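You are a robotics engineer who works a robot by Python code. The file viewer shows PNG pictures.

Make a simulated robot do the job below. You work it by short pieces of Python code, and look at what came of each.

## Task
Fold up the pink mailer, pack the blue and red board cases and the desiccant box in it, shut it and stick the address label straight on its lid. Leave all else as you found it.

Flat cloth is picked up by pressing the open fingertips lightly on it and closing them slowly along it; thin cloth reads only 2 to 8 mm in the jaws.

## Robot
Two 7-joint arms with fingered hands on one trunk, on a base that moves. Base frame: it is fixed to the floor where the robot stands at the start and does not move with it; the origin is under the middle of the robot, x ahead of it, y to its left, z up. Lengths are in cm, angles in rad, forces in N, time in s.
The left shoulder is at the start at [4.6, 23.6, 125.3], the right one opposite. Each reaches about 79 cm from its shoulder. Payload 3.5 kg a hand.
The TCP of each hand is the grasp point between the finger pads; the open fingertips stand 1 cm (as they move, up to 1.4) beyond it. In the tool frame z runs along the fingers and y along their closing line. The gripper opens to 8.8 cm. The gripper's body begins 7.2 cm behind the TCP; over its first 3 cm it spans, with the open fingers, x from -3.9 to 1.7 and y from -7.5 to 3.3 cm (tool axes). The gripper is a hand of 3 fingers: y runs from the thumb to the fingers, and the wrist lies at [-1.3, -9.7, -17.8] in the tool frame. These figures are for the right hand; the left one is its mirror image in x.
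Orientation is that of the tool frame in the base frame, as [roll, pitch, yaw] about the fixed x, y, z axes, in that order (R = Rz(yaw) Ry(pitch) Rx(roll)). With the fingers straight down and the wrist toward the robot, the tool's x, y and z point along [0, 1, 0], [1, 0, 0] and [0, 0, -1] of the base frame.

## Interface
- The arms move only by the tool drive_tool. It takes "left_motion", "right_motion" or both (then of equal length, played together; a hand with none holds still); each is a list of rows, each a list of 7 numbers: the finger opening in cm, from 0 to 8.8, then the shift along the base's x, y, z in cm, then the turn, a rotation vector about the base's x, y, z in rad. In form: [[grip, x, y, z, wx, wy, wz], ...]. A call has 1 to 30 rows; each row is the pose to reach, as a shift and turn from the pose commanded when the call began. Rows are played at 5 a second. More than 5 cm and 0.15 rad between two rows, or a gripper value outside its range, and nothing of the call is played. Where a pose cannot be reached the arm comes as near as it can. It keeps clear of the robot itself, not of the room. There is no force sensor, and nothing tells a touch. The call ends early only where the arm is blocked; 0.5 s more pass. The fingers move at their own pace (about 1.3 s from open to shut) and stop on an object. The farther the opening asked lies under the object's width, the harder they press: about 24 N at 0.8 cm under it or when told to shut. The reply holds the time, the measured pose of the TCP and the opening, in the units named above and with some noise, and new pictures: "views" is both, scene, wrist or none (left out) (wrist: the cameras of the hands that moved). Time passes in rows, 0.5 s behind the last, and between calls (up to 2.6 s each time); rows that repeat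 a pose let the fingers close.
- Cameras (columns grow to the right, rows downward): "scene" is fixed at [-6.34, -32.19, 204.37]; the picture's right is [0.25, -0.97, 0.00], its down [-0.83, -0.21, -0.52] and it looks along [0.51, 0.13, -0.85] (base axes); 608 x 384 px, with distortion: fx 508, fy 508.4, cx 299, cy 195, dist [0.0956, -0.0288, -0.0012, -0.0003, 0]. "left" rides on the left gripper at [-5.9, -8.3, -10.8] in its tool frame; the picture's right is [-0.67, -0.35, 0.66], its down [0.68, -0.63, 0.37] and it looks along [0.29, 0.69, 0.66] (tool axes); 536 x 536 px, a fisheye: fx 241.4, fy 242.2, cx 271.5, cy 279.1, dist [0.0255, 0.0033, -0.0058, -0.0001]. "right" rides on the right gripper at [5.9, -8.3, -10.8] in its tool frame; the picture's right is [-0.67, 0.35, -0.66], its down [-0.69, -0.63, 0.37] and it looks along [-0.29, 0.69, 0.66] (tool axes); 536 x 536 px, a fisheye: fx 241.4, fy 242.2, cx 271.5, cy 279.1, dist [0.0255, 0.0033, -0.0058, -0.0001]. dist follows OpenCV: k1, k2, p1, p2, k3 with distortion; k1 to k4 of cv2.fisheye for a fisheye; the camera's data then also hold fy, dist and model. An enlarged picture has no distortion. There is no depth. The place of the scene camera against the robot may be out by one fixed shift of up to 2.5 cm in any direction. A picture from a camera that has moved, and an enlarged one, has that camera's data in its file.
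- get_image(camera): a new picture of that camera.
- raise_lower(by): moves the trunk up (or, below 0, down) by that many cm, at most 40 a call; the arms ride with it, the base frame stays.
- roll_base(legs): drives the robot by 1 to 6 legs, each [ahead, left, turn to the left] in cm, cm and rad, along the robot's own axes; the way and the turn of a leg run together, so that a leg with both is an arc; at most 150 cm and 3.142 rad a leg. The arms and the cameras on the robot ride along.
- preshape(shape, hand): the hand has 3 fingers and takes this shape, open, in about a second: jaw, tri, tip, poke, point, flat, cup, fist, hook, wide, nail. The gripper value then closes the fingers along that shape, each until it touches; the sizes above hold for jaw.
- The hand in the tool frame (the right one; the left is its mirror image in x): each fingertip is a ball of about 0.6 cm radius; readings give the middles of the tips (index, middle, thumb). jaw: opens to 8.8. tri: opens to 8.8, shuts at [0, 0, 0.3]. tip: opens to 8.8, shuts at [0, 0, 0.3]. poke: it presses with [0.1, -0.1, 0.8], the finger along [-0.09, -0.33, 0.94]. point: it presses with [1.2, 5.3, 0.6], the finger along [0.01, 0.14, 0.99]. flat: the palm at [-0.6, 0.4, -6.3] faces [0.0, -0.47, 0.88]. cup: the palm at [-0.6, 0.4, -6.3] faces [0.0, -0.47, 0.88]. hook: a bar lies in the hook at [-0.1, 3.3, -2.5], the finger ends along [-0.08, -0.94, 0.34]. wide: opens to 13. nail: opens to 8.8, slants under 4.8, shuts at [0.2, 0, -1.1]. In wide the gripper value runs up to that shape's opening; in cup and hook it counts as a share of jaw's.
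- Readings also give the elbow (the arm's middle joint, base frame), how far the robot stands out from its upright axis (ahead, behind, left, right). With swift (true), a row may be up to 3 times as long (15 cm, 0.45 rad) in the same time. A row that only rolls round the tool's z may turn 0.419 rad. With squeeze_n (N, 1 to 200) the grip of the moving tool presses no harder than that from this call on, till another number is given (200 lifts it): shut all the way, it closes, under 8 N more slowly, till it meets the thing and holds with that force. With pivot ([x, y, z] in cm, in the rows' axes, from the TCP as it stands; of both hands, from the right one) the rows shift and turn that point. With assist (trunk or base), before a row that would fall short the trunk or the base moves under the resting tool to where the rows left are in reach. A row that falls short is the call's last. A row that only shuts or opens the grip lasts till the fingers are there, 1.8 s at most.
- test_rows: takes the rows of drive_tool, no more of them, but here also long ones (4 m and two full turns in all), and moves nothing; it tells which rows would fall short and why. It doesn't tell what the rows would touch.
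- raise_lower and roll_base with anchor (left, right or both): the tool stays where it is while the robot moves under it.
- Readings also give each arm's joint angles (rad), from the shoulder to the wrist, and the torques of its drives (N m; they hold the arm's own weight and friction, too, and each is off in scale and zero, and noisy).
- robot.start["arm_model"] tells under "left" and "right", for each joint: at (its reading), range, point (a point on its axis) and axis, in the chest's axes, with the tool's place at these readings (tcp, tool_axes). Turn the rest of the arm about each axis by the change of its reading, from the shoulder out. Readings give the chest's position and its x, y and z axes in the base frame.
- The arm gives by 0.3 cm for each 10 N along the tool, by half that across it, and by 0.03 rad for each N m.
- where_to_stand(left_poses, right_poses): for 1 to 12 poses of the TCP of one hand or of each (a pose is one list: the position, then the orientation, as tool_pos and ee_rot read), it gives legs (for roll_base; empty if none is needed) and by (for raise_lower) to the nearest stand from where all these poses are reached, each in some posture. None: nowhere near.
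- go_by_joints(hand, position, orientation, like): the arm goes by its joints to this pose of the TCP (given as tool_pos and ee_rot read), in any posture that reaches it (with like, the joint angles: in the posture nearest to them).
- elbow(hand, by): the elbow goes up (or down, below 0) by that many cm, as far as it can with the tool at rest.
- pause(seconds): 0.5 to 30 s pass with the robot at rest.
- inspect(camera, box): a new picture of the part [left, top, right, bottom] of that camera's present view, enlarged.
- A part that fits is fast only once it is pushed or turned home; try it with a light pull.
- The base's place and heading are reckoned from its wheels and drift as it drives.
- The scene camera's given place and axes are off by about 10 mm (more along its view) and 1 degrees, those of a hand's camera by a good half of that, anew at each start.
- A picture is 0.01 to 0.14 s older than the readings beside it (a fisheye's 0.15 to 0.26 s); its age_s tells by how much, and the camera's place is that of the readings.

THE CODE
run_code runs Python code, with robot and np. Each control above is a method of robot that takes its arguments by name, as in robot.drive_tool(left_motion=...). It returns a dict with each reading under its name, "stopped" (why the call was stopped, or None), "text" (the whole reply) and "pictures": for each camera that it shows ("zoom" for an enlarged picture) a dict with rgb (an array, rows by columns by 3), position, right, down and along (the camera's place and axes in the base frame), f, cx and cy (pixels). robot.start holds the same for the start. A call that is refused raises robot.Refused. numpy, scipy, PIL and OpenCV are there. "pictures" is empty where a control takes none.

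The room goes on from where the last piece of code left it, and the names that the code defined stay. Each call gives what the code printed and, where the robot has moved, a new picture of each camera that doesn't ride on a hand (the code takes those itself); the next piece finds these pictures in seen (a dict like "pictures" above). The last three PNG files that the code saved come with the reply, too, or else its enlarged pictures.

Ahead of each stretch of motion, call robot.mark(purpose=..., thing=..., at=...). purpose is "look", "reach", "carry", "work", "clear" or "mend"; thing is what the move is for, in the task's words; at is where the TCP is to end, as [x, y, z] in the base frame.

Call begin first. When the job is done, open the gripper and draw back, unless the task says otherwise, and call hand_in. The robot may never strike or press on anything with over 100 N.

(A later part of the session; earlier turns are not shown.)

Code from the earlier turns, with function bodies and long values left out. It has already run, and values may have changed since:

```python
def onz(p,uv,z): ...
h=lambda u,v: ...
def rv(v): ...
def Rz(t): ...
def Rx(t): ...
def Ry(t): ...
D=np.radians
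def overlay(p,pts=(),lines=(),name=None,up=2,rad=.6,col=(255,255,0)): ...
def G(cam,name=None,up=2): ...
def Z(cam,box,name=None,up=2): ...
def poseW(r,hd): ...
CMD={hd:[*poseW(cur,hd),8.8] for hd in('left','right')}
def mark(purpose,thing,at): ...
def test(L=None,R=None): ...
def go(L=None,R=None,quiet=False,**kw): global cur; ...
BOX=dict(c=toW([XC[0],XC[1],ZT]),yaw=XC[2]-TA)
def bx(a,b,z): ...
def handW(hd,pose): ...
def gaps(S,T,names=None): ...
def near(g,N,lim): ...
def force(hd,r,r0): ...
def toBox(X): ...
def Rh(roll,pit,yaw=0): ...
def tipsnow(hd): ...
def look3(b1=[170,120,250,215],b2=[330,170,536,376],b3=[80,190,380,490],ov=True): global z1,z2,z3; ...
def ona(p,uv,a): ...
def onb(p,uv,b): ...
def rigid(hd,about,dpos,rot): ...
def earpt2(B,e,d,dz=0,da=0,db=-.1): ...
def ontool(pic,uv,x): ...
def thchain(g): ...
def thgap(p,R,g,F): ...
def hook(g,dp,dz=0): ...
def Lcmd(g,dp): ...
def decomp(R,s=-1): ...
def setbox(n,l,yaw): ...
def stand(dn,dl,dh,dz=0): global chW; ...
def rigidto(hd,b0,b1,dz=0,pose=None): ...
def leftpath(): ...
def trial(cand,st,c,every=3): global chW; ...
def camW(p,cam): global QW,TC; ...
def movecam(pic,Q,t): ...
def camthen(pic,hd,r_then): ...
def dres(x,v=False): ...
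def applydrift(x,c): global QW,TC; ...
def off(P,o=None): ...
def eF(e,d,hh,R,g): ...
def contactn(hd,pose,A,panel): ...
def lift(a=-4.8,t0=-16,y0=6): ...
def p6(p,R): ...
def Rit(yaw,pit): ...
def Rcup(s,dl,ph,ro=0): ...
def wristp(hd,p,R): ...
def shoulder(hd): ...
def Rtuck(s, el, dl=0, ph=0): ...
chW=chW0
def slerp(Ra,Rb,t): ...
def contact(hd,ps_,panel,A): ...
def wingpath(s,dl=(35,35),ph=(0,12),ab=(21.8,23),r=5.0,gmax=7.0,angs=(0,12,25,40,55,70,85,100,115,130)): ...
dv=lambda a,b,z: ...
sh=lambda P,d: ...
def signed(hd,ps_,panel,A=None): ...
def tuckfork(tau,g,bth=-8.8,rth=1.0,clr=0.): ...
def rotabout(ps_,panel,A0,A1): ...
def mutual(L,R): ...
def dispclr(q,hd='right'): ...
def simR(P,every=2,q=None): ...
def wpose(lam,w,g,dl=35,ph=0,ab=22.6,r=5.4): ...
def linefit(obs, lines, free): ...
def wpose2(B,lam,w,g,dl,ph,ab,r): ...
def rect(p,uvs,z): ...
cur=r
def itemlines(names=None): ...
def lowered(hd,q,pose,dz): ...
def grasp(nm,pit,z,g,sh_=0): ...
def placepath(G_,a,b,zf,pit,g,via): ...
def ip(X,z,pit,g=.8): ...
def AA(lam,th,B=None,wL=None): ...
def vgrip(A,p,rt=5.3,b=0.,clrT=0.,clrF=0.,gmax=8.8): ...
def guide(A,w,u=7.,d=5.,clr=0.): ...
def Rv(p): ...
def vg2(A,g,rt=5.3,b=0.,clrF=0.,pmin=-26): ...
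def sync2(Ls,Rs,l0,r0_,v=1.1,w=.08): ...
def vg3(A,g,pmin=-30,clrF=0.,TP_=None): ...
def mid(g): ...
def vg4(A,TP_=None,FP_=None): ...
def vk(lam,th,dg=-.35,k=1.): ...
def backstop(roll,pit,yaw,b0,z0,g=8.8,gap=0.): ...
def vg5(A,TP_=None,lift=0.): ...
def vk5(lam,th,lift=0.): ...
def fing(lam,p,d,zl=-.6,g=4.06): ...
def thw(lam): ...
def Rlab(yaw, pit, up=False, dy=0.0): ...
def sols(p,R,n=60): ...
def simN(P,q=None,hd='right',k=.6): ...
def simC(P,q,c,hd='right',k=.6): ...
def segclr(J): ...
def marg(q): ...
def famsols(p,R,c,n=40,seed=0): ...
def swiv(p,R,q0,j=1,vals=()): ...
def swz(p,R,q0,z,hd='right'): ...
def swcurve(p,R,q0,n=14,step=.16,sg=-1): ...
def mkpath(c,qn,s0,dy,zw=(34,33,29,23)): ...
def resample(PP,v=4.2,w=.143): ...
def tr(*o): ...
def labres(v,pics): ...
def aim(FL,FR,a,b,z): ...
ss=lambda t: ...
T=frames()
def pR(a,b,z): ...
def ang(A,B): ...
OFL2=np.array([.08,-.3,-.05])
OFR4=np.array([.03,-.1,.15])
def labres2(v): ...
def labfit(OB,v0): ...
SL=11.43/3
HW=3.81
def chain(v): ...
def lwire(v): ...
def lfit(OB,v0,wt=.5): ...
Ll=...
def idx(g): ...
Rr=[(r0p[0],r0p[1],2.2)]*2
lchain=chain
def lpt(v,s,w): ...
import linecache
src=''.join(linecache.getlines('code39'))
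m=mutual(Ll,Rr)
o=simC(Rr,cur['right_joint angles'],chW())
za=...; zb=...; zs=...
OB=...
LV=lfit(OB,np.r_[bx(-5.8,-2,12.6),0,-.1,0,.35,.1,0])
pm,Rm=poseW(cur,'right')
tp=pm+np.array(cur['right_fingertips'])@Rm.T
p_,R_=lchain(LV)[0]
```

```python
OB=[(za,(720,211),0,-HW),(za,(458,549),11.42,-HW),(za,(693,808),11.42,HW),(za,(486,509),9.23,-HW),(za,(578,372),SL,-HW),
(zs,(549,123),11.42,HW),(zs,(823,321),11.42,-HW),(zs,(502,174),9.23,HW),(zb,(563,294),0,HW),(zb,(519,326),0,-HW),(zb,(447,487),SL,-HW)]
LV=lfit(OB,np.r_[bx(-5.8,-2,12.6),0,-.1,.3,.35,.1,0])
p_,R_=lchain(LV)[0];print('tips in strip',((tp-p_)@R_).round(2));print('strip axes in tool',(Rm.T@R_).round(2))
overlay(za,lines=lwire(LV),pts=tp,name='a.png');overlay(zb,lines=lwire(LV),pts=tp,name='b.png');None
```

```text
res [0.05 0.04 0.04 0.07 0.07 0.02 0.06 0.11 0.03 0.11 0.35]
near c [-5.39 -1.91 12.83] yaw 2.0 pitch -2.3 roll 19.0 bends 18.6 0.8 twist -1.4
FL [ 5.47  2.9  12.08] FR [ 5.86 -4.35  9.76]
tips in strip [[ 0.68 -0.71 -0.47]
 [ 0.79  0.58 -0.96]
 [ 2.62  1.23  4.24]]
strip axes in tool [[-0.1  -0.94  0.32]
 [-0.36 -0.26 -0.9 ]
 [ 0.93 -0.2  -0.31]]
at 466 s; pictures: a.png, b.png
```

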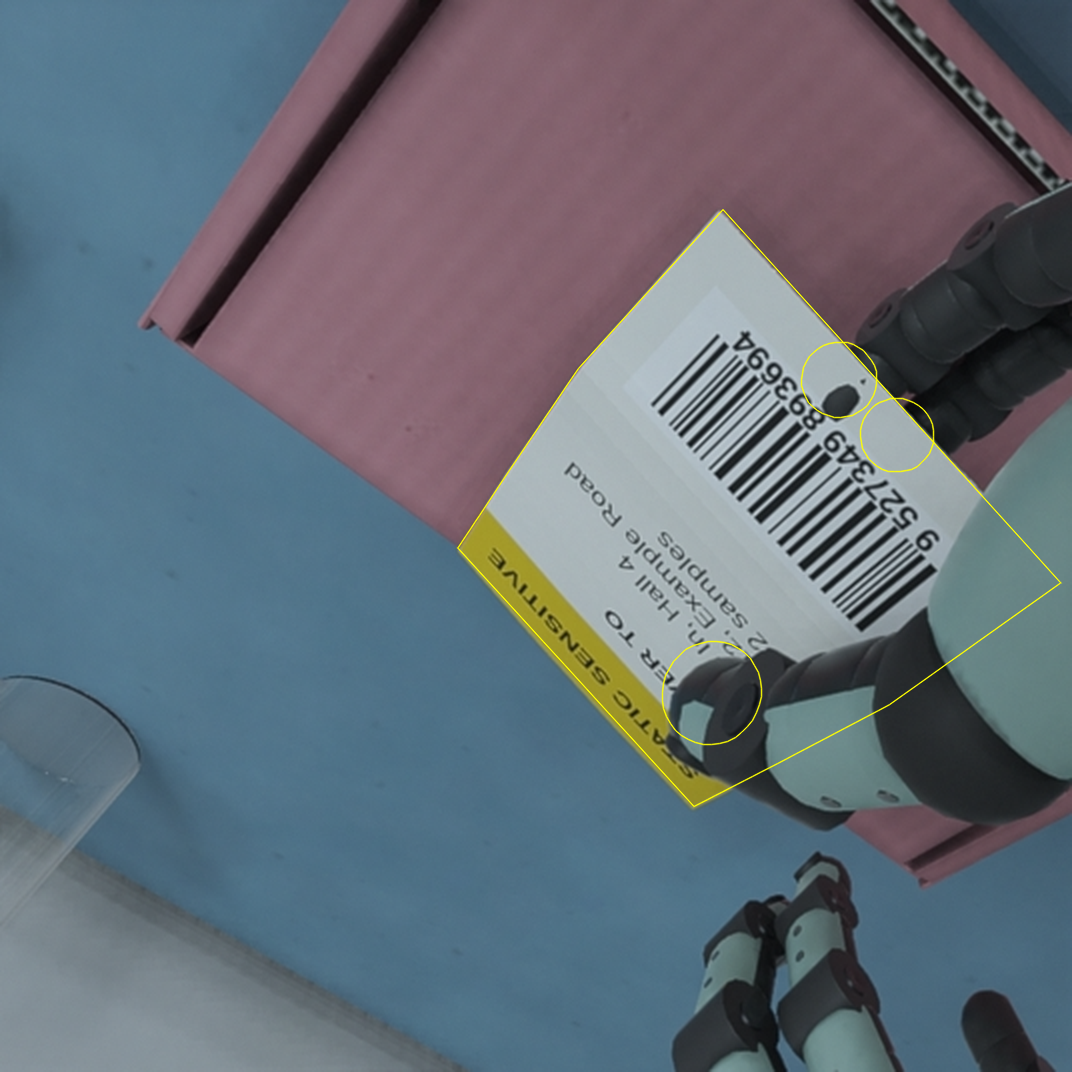

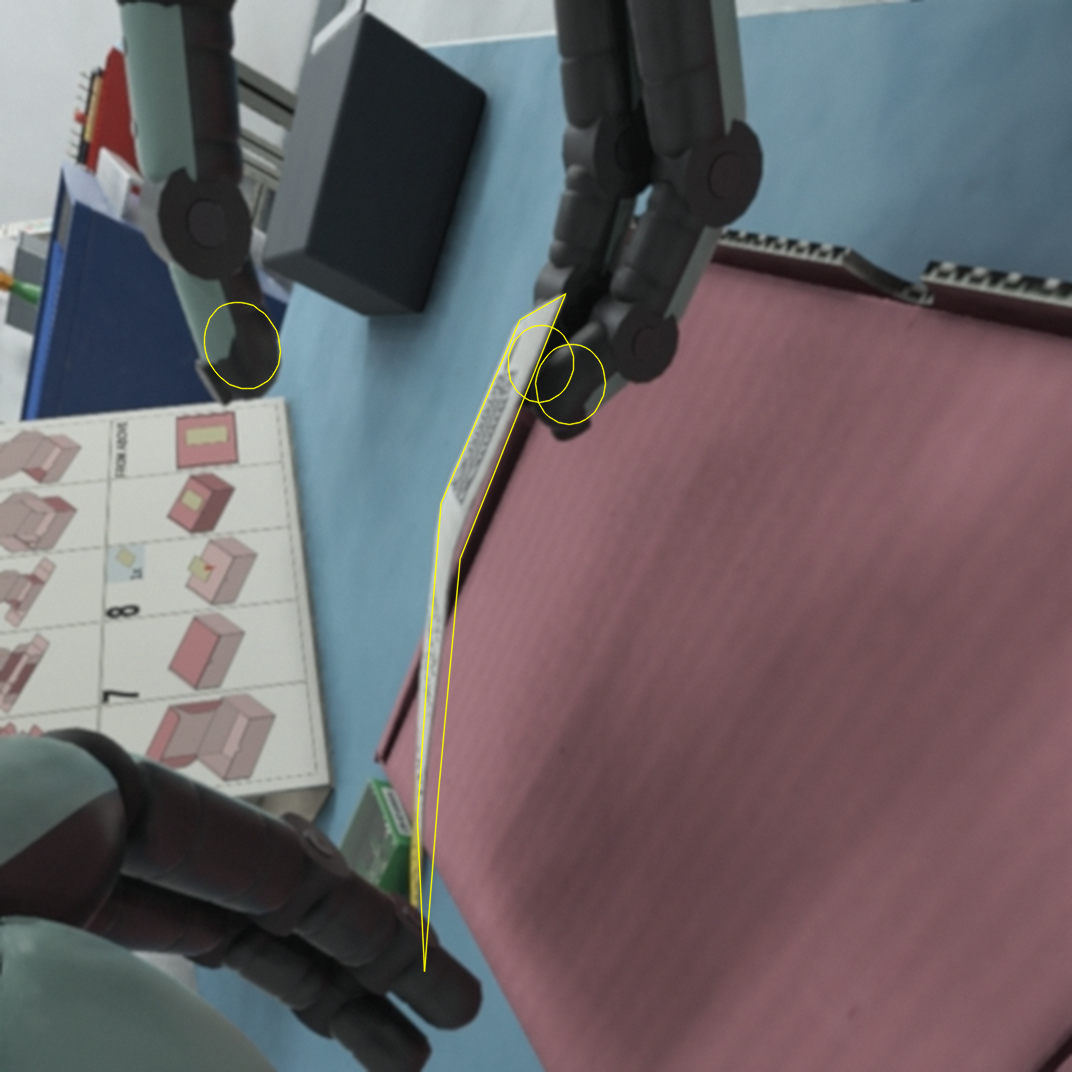

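```python
Cn=lpt(LV,.85,-.7);Ct=(Cn-pm)@Rm;print(toBox(Cn),Ct)   # where the label sits on the finger, tool frame
OFR5=np.array([.1,-.1,.12])
Rs=lchain(LV)[0][1];Rwant=Rz(BOX['yaw']+D(-.3))@Ry(D(3))@Rx(D(1));R3=Rwant@Rs.T@CMD['right'][1]
Rr=[]
for t,(a,b,z) in((.33,(-4.5,-2.7,12.5)),(.66,(-4.45,-2.8,12.1)),(1,(-4.35,-2.8,11.5)),(1,(-4.3,-2.8,10.9)),(1,(-4.3,-2.8,10.35))):
    R=slerp(CMD['right'][1],R3,t);Rr.append((bx(a,b,z)-R@Ct,R,4.2))
S,N=handW('right',Rr[-1]);print(near(gaps(S,T),N,2),mutual([CMD['left']],Rr))
o=simC(Rr,cur['right_joint angles'],chW());print(o[-1][0],o[-1][1])
if test(R=off(Rr,OFR5)):
    mark('carry','address label',Rr[-1][0]);ok=go(R=off(Rr,OFR5));print(cur['right_fingertips'])
    zs=Z('scene',[205,108,282,170]);overlay(zs,name='c.png');zb=Z('left',[215,105,365,315]);overlay(zb,name='b.png');za=Z('right',[90,200,320,400]);overlay(za,name='a.png')
```

```text
[-4.51 -2.54 12.63] [0.65 2.16 0.31]
F/middle 1.5 lid/middle 1.2 tuck/middle 1.7 [7.4 7.1 6.7 6.8 6.9]
[ 1.3  -0.07 -1.53  1.08  1.52 -2.06 -0.7 ] 1.3346723461306547e-05
test 5 ['every row is in reach']
  msg ["right joints allow a turn about the tool's z of: [2.967, -0.349]"]
t 467.7
  left W [ 21.39 -40.46  13.48] err [ 0.06 -0.24  0.23] [-0.2 -0.1  0.1] open 4.42 elb [-13. -28.  29.] 
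     q [0.82, 0.466, -0.48, 1.129, 1.824, -1.513, -1.148] tq [14.97, 4.21, 3.41, 3.98, 0.38, 0.27, -0.02]
  right W [ 13.36 -50.63  12.  ] err [-0.    0.04 -0.05] [-0.4  0.3 -0. ] open 4.24 elb [  2. -71.  36.] 
     q [1.272, -0.079, -1.491, 1.084, 1.504, -2.114, -0.686] tq [10.31, 1.01, 4.96, 1.48, -0.24, -0.3, -0.18]
[[0.41, 2.64, 0.34], [-0.86, 2.7, 0.29], [0.0, -2.78, 0.24]]
at 468 s; pictures: scene, c.png, b.png, a.png
```

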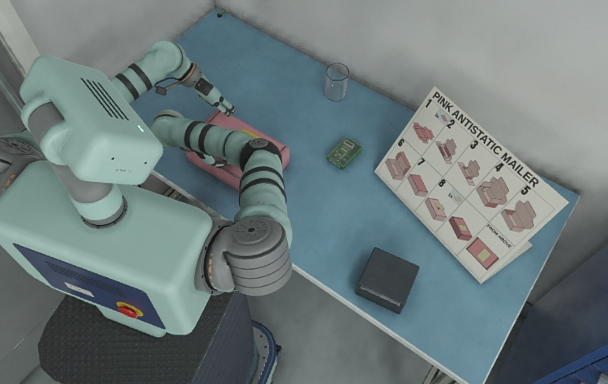

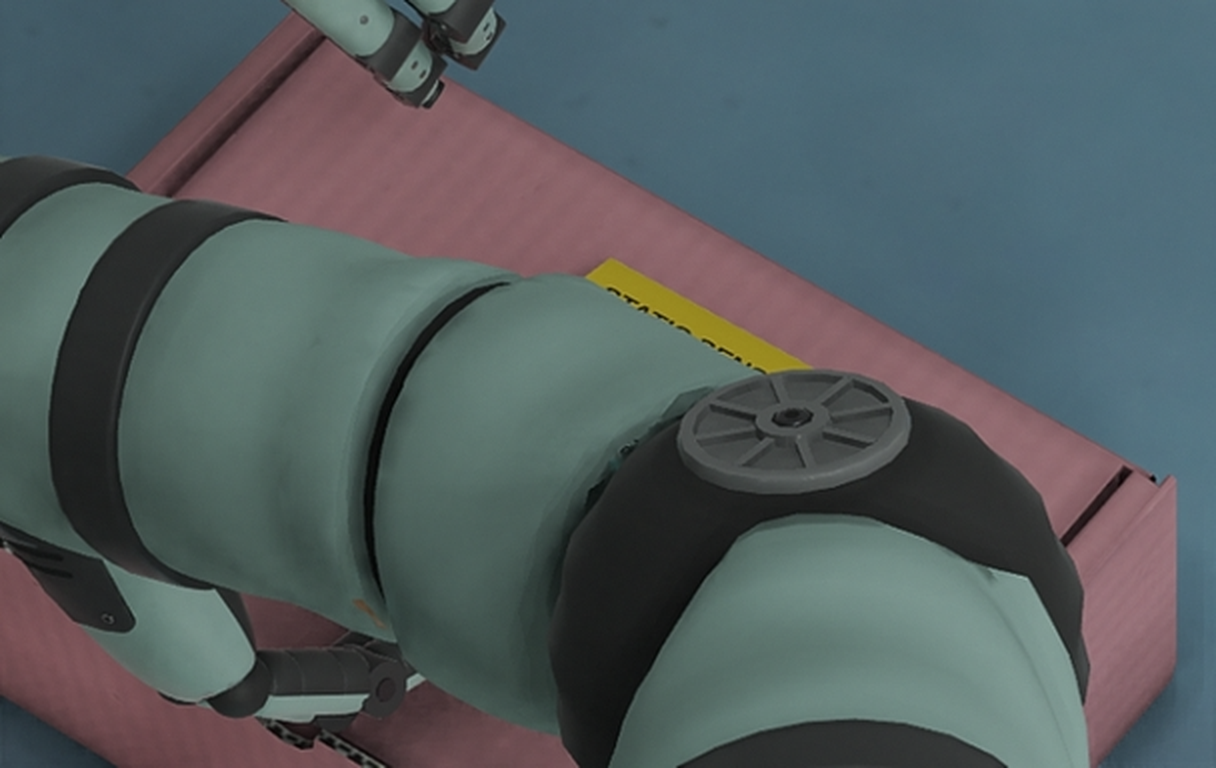

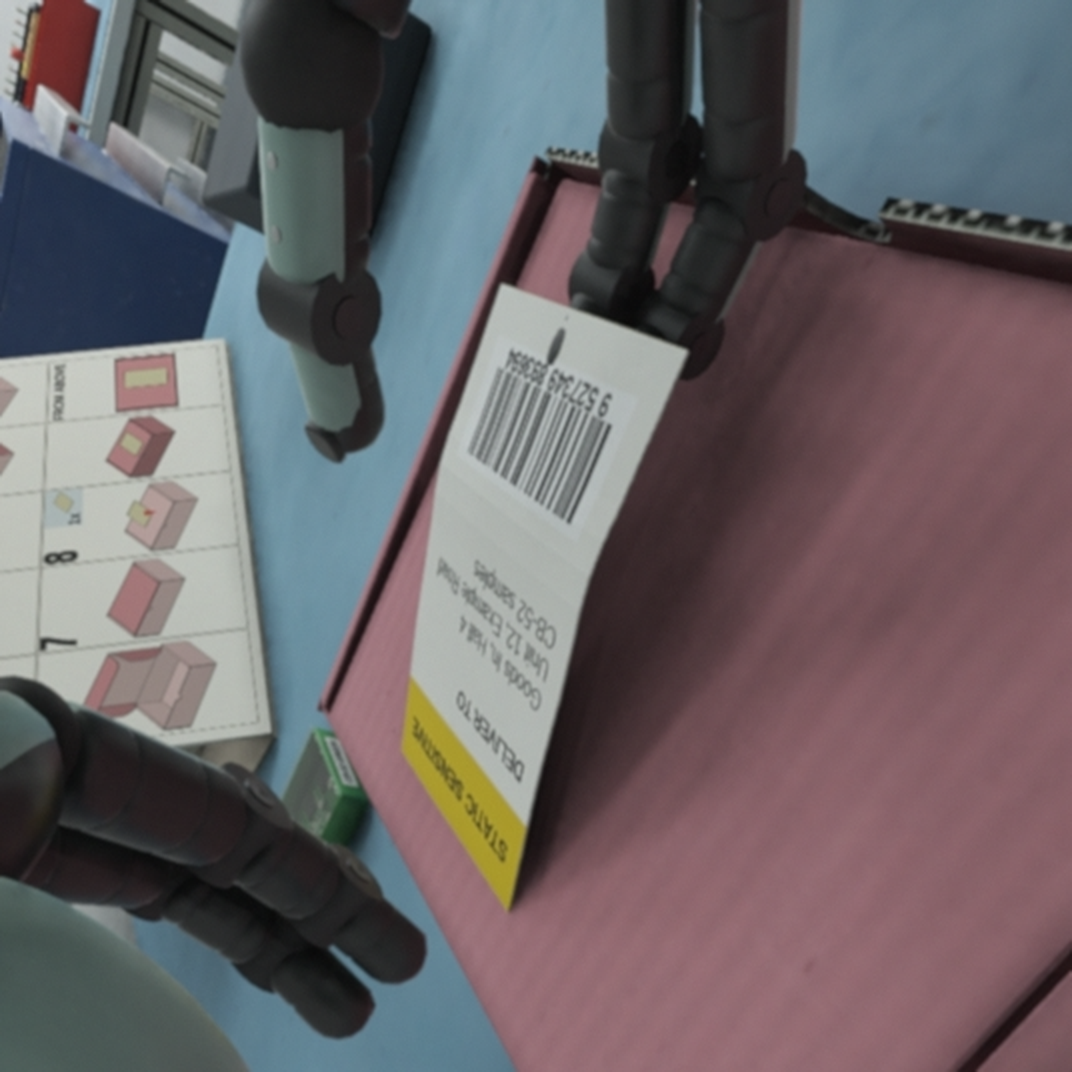

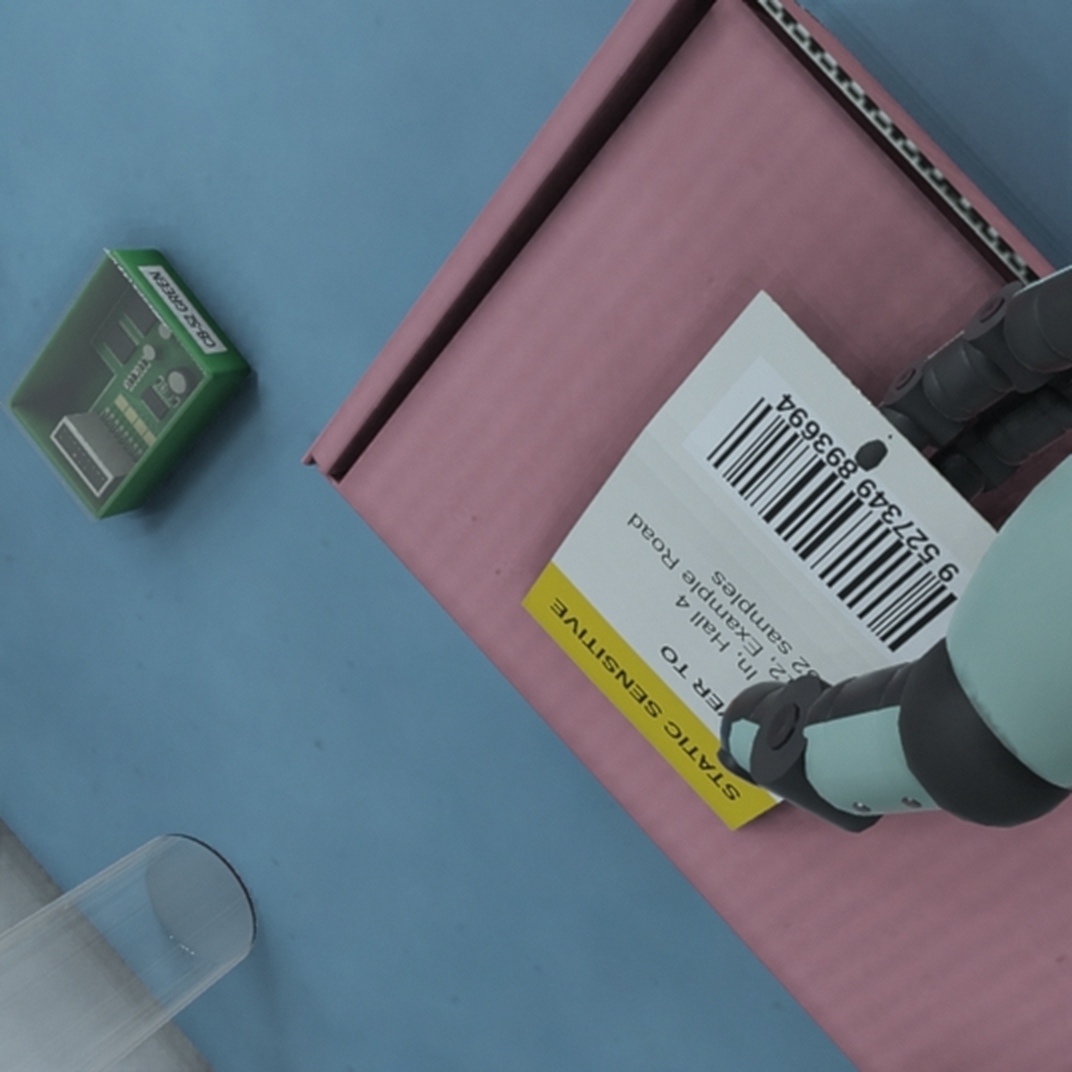

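```python
for p,fl,fr,bl,br in((zs,(610,259),(810,369),(446,79),(1120,465)),(za,(734,829),(522,603),(855,1065),(342,489)),(zb,(511,910),(402,750),(512,1060),(329,716))):
    X=[onz(p,h(*u),7.95) for u in(fl,fr,bl,br)];print(toBox(np.array(X)).round(2).tolist(),ang(X[0],X[1]),ang(X[2],X[3]))
OB=[(za,(762,291),0,-HW),(za,(522,603),11.42,-HW),(za,(734,829),11.42,HW),(za,(552,560),9.23,-HW),(za,(640,435),SL,-HW),
(zs,(610,259),11.42,HW),(zb,(688,348),0,HW),(zb,(500,284),0,-HW),(zb,(511,910),11.42,HW),(zb,(402,750),11.42,-HW),(zb,(590,575),SL,HW),(zb,(526,828),9.23,HW)]
LV=lfit(OB,np.r_[bx(-5.2,-2,10.4),0,.05,0,.3,.1,0])
rr=(poseW(cur,'right')[0],poseW(cur,'right')[1],4.2)
for lean in(20,14,8):
    R=Rh(lean,2,-90)
    for a in(3.9,1.0): print(lean,a,mutual([(bx(a,-2.2,8.7),R,4.0)],[rr]),'reach %.1f'%np.linalg.norm(wristp('left',bx(a,-2.2,8.7),R)-shoulder('left')))
```

```text
[[5.57, 1.67, 7.95], [5.64, -4.06, 7.95], [7.66, 8.18, 7.95], [7.46, -11.49, 7.95]] 0.7 -0.58
[[5.26, 1.82, 7.95], [5.45, -5.61, 7.95], [7.36, 8.14, 7.95], [7.26, -10.9, 7.95]] 1.41 -0.3
[[5.58, 1.52, 7.95], [5.83, -5.99, 7.95], [7.77, 4.05, 7.95], [7.67, -11.3, 7.95]] 1.85 -0.37
res [0.09 0.15 0.21 0.18 0.15 0.17 0.05 0.28 0.24 0.21 0.1  0.24]
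near c [-5.44 -2.03 10.58] yaw 0.3 pitch 3.3 roll 0.9 bends 15.1 0.6 twist -0.6
FL [5.55 1.86 7.95] FR [ 5.61 -5.76  7.9 ]
20 3.9 [1.7] reach 53.0
20 1.0 [-0.8] reach 50.3
14 3.9 [2.3] reach 54.5
14 1.0 [-0.4] reach 51.8
8 3.9 [3.] reach 56.1
8 1.0 [0.2] reach 53.4
at 468 s; pictures: none, as the robot has not moved
```

```python
RL=Rh(13,1.5,-90);l0=(CMD['left'][0]+OFL2,CMD['left'][1],4.5)
Ll=[(bx(4.6,5.5,12.8),slerp(l0[1],RL,.5),4.5),(bx(4.4,2,12.0),RL,4.5),(bx(4.1,-1.2,11.0),RL,4.5),(bx(3.9,-2.1,10.0),RL,4.5),(bx(3.9,-2.1,9.4),RL,4.5),(bx(3.9,-2.1,8.95),RL,4.5),(bx(3.9,-2.1,8.55),RL,4.5),(bx(3.9,-2.1,8.55),RL,4.5)]
R4=Rz(D(-1.3))@R3
def pc(a,b,z,R=None,g=4.2,C=None): R=R4 if R is None else R;return (bx(a,b,z)-R@(Ct if C is None else C),R,g)
Rr=[pc(-4.3,-2.8,10.35)]*3+[pc(-4.35,-2.8,10.25),pc(-4.35,-2.8,10.0),pc(-4.3,-2.8,9.85),pc(-4.28,-2.8,9.85)]
m=mutual(Ll,Rr);print(m)
if m.min()>1.8 and test(L=off(Ll,OFL2),R=off(Rr,OFR5)):
    mark('work','address label (press far end)',Ll[-1][0]);r0=cur
    ok=go(L=off(Ll,OFL2),R=off(Rr,OFR5));print(force('left',cur,r0),cur['left_fingertips'],cur['right_fingertips'])
    pr=G('right');zb=Z('left',[235,165,385,395]);overlay(zb,name='b.png');za=Z('right',[90,200,320,400]);overlay(za,name='a.png')
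```

```text
[4.8 3.6 3.4 2.6 2.5 2.4 2.4 2.4]
test 8 ['every row is in reach']
  msg ["left joints allow a turn about the tool's z of: [0.0, -0.175]", "right joints allow a turn about the tool's z of: [2.967, 0.0]"]
t 470.2
  left W [ 20.79 -51.17   9.02] err [-0.15 -0.34  0.42] [-0.1 -0.   0.2] open 4.47 elb [ -9. -32.  31.] 
     q [0.935, 0.34, -0.817, 1.009, 1.824, -1.276, -1.052] tq [9.69, 2.66, 0.6, 0.82, -0.65, -0.26, -0.03]
  right W [ 13.36 -50.65  11.54] err [-0.05  0.04 -0.01] [-0.3  0.3  0.2] open 4.17 elb [  2. -71.  35.] 
     q [1.265, -0.099, -1.491, 1.033, 1.489, -2.089, -0.707] tq [9.48, 1.12, 4.11, 1.28, 0.13, -0.12, -0.2]
[-6.25  3.42 15.75] [[-0.54, 2.82, 0.43], [0.88, 2.82, 0.37], [0.13, -2.91, 0.15]] [[0.41, 2.64, 0.34], [-0.94, 2.63, 0.34], [0.0, -2.78, 0.24]]
at 470 s; pictures: scene, b.png, a.png
```

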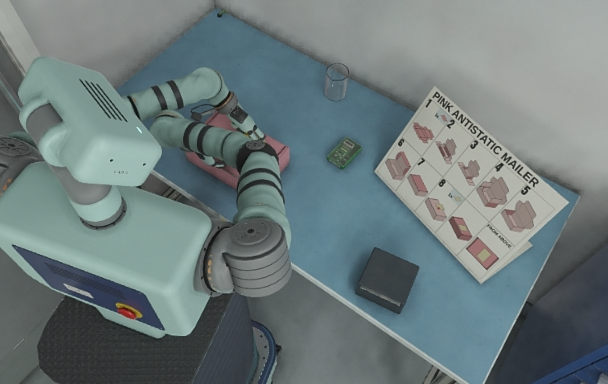

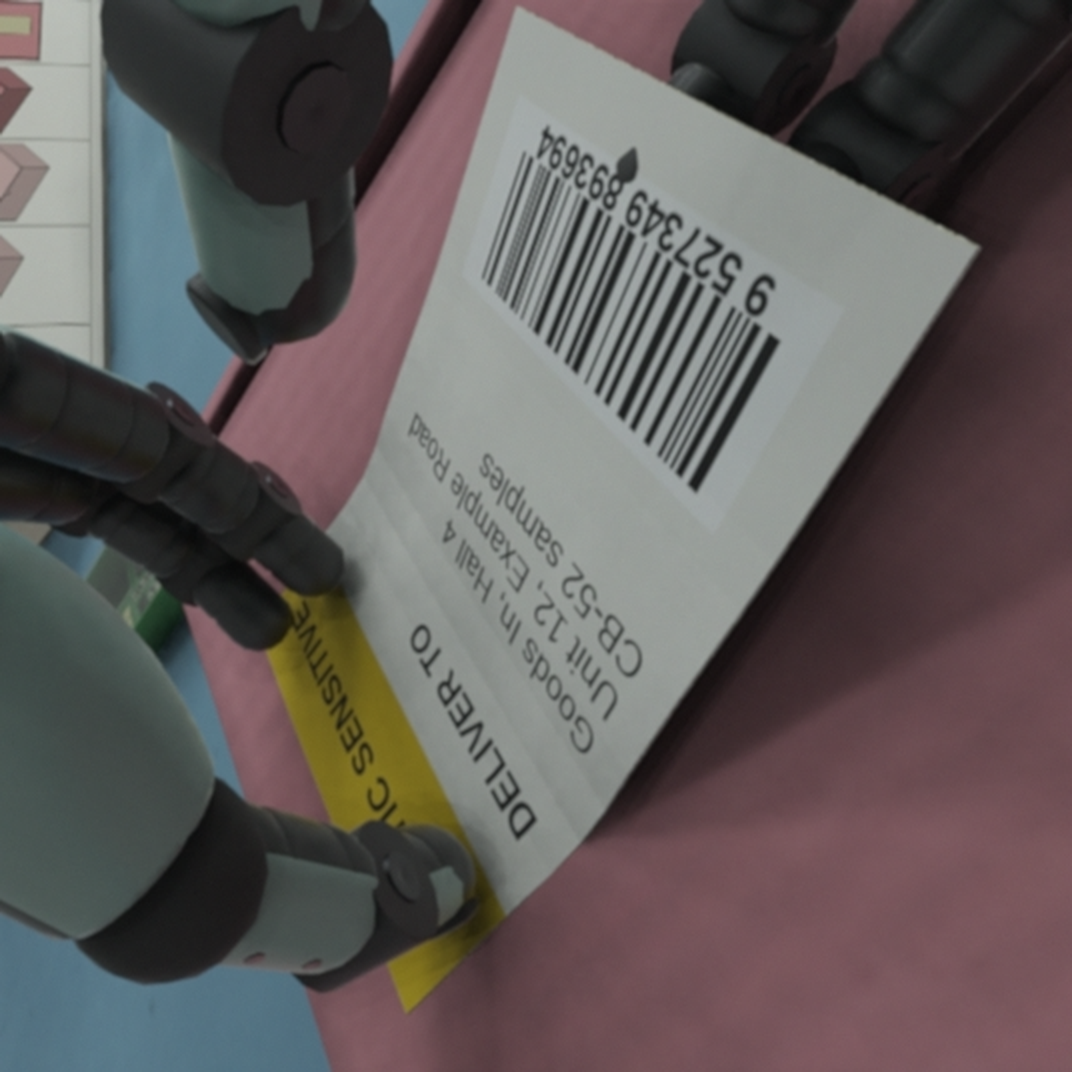

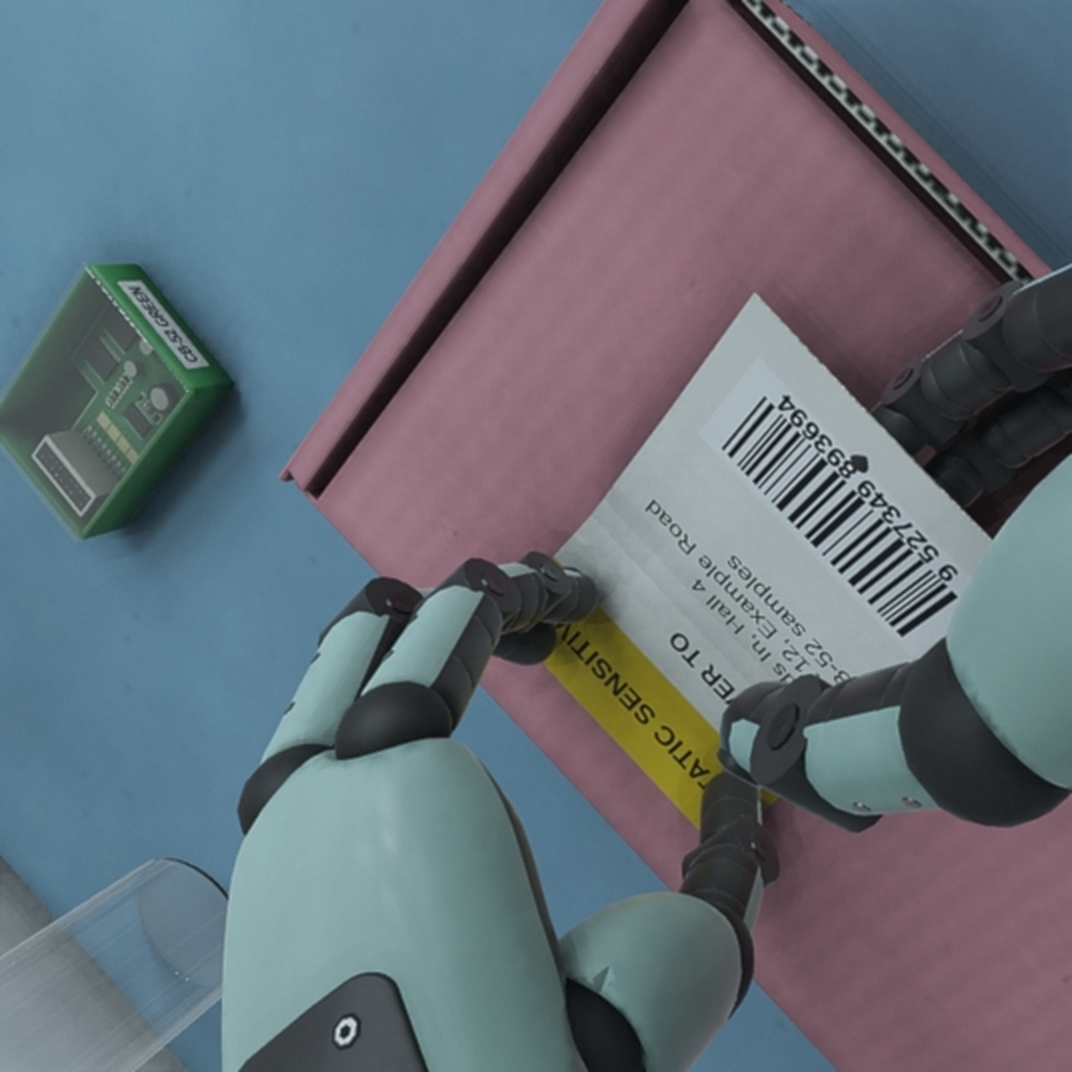

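```python
It=np.array([.45,2.64,.33]);p4=CMD['right'][0]+OFR5;I0=toBox(p4+R4@It);print(I0)
Rr=[]
for t in np.arange(1,9)/8:
    R=rv(dv(1,0,0)*D(58*t))@R4;X=I0+np.array([-.65,0,-.35])*t;Rr.append((bx(*X)-R@It,R,4.2))
for x in Rr[1::2]: S,N=handW('right',x);print(toBox(x[0]).round(1),near(gaps(S,T),N,2))
print(mutual([CMD['left']],Rr));o=simC(Rr,cur['right_joint angles'],chW());print(o[-1][0],o[-1][3][3].round(),o[-1][3][5].round())
if test(R=off(Rr,OFR5)):
    mark('work','address label (peel the finger off)',Rr[-1][0]);r0=cur
    ok=go(R=off(Rr,OFR5));print(force('right',cur,r0),force('left',cur,r0),cur['right_fingertips'])
    zs=Z('scene',[205,108,282,170]);overlay(zs,name='c.png');zb=Z('left',[235,145,395,395]);overlay(zb,name='b.png');pr=G('right');overlay(pr,name='a.png')
```

```text
[-4.44 -2.73  9.36]
[-3.8 -2.2 11.8] F/middle 1.4 lid/middle 0.9 tuck/middle 1.6
[-3.9 -2.9 11.7] F/index 1.4 lid/index 1.0 tuck/index 1.6
[-4.1 -3.5 11.5] F/index 1.2 lid/index 0.9 tuck/index 1.4
[-4.2 -4.1 11.2] F/index 1.0 lid/index 0.8 tuck/index 1.2
[2.7 2.6 2.6 2.5 2.5 2.6 2.9 3.2]
[ 0.94  0.49 -1.41  1.82  0.56 -1.21 -0.48] [  5. -90.  31.] [  1. -62.  25.]
test 8 ['every row is in reach']
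  msg ["right joints allow a turn about the tool's z of: [1.222, -4.363]"]
t 472.4
  left W [ 20.88 -51.35   9.01] err [-0.05 -0.52  0.41] [0.4 0.  0.1] open 4.62 elb [ -9. -33.  30.] 
     q [0.939, 0.339, -0.819, 1.007, 1.82, -1.278, -1.049] tq [10.03, 1.68, 0.79, 0.39, -0.43, -0.2, 0.02]
  right W [ 12.77 -53.21  11.26] err [-0.04 -0.03  0.2 ] [-0.1 -0.1  0.1] open 4.21 elb [  5. -90.  31.] 
     q [0.944, 0.485, -1.407, 1.834, 0.567, -1.237, -0.475] tq [9.43, 1.23, 5.7, 2.51, -0.17, -0.03, -0.16]
[ 2.48  3.16 -4.83] [-3.1   1.75  1.93] [[0.41, 2.64, 0.34], [-0.94, 2.69, 0.25], [0.0, -2.78, 0.24]]
at 472 s; pictures: scene, c.png, b.png, a.png
```

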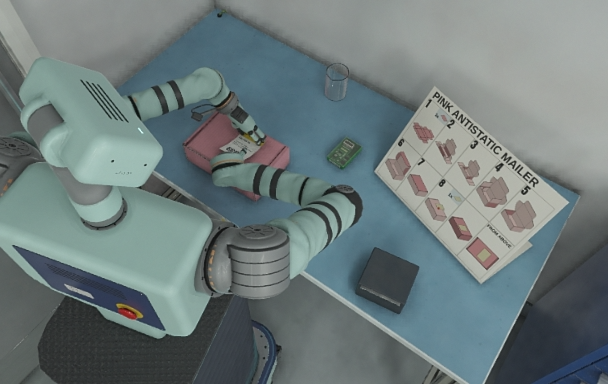

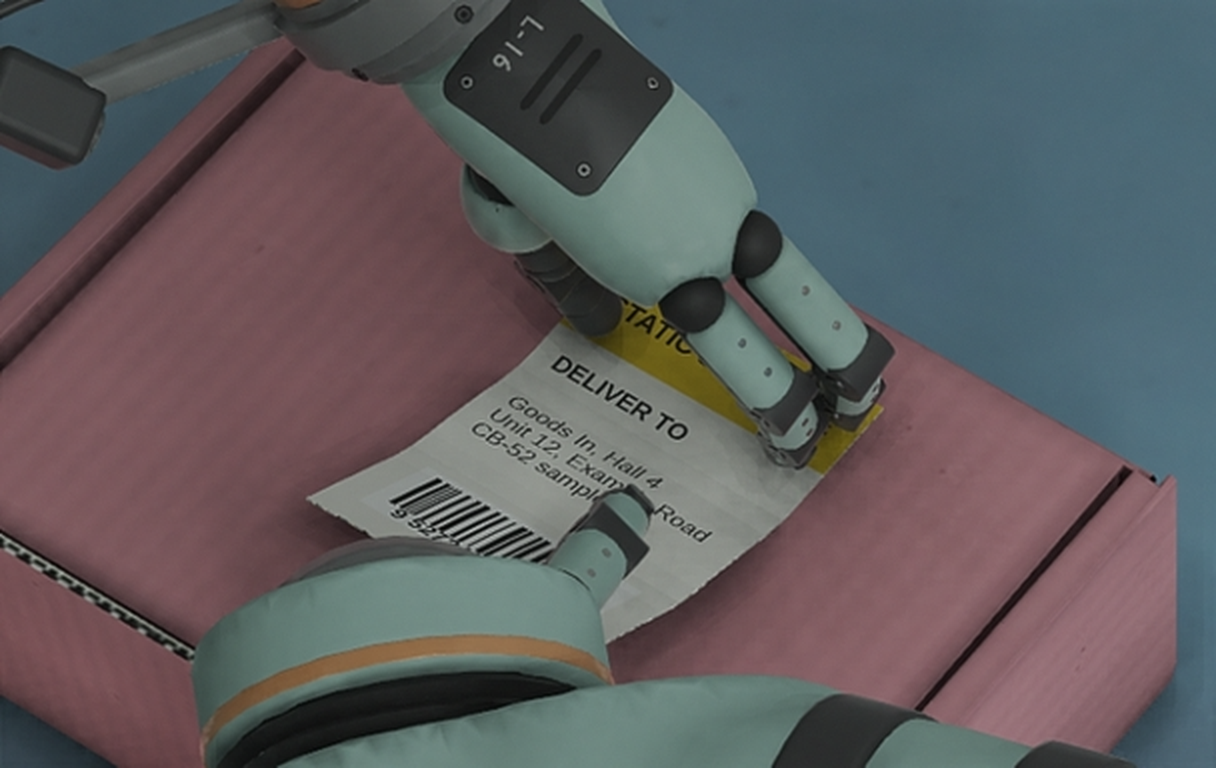

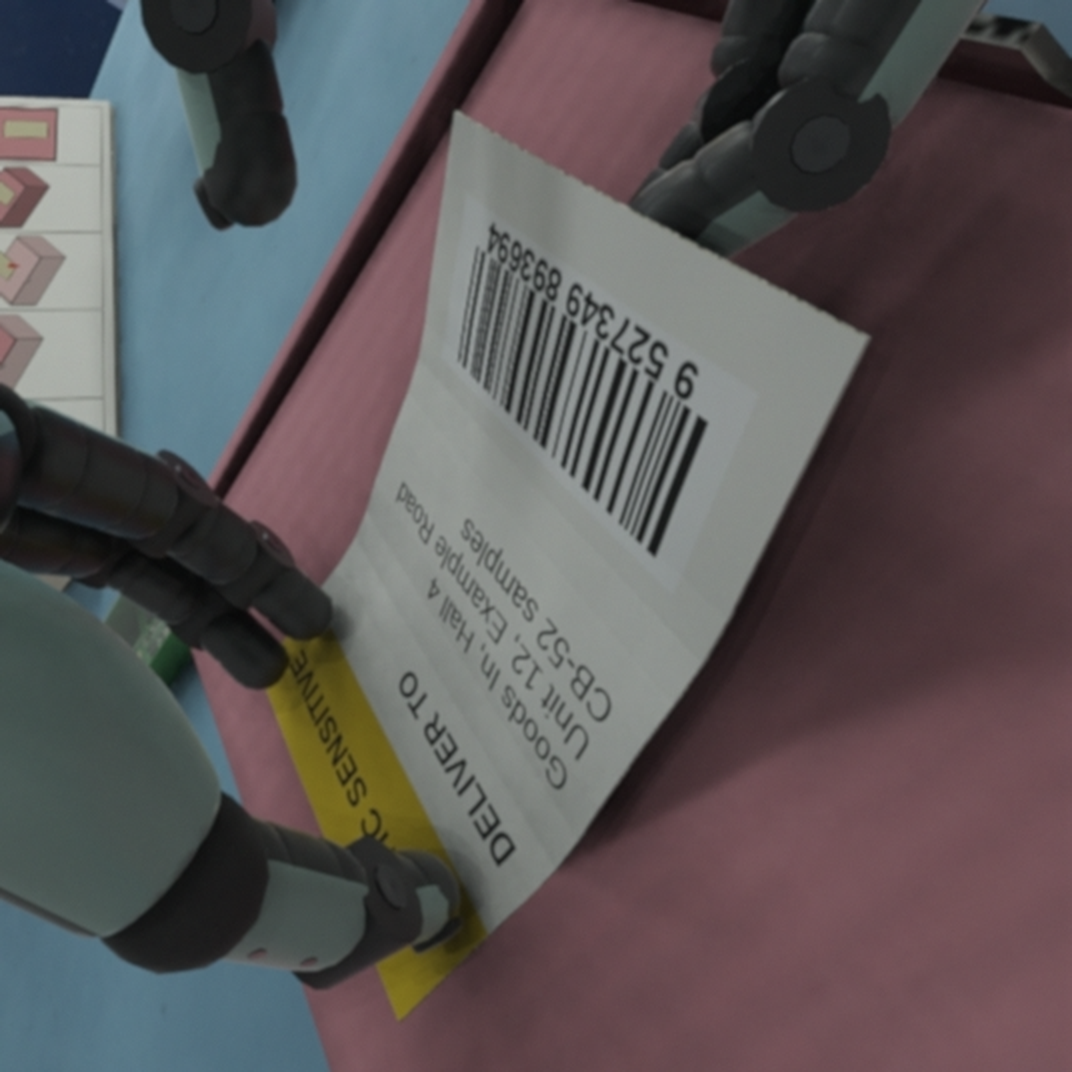

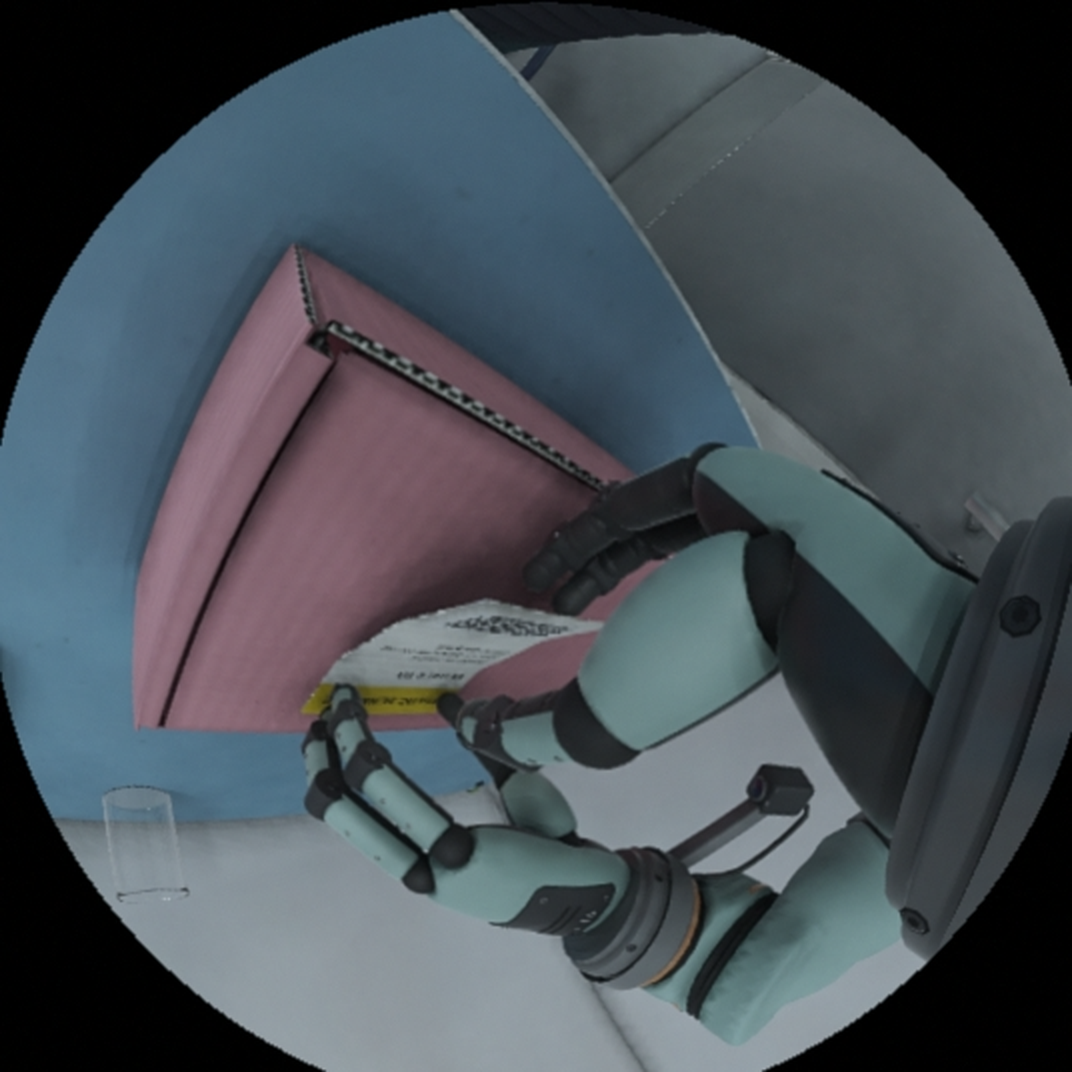

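```python
p5,R5=CMD['right'][0]+OFR5,CMD['right'][1]
Rr=[(p5+dv(-d,0,0),R5,4.2) for d in(.5,1.1,1.8,2.5)]
for x in Rr: S,N=handW('right',x);print(near(gaps(S,T),N,2))
mark('clear','address label',Rr[-1][0]);r0=cur
ok=go(R=off(Rr,OFR5));print(force('right',cur,r0),force('left',cur,r0))
zs=Z('scene',[205,108,282,170]);overlay(zs,name='c.png');zb=Z('left',[235,135,405,395]);overlay(zb,name='b.png');pr=G('right');overlay(pr,name='a.png');None
```

```text
F/index 0.9 lid/index 0.8 tuck/index 1.1
F/index 0.8 lid/index 0.8 tuck/index 0.9
F/index 0.6 lid/index 0.8 tuck/index 0.9
F/index 0.6 lid/index 0.8 tuck/index 0.9
  msg ["right joints allow a turn about the tool's z of: [1.396, -2.443]"]
t 474.6
  left W [ 20.9  -51.3    8.99] err [-0.04 -0.47  0.39] [ 0.1 -0.   0.1] open 4.5 elb [ -9. -32.  30.] 
     q [0.939, 0.339, -0.817, 1.005, 1.824, -1.278, -1.054] tq [9.58, 1.94, 0.44, 0.86, -0.28, -0.25, -0.02]
  right W [ 10.14 -53.24  11.02] err [-0.18 -0.01 -0.04] [-0.1 -0.1  0.1] open 4.21 elb [  4. -90.  30.] 
     q [0.904, 0.463, -1.414, 1.892, 0.543, -1.326, -0.426] tq [8.79, 1.84, 5.27, 2.89, -0.27, -0.03, -0.15]
[ 1.73  3.16 -1.22] [ 3.16 -0.68 -1.51]
at 475 s; pictures: scene, c.png, b.png, a.png
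```

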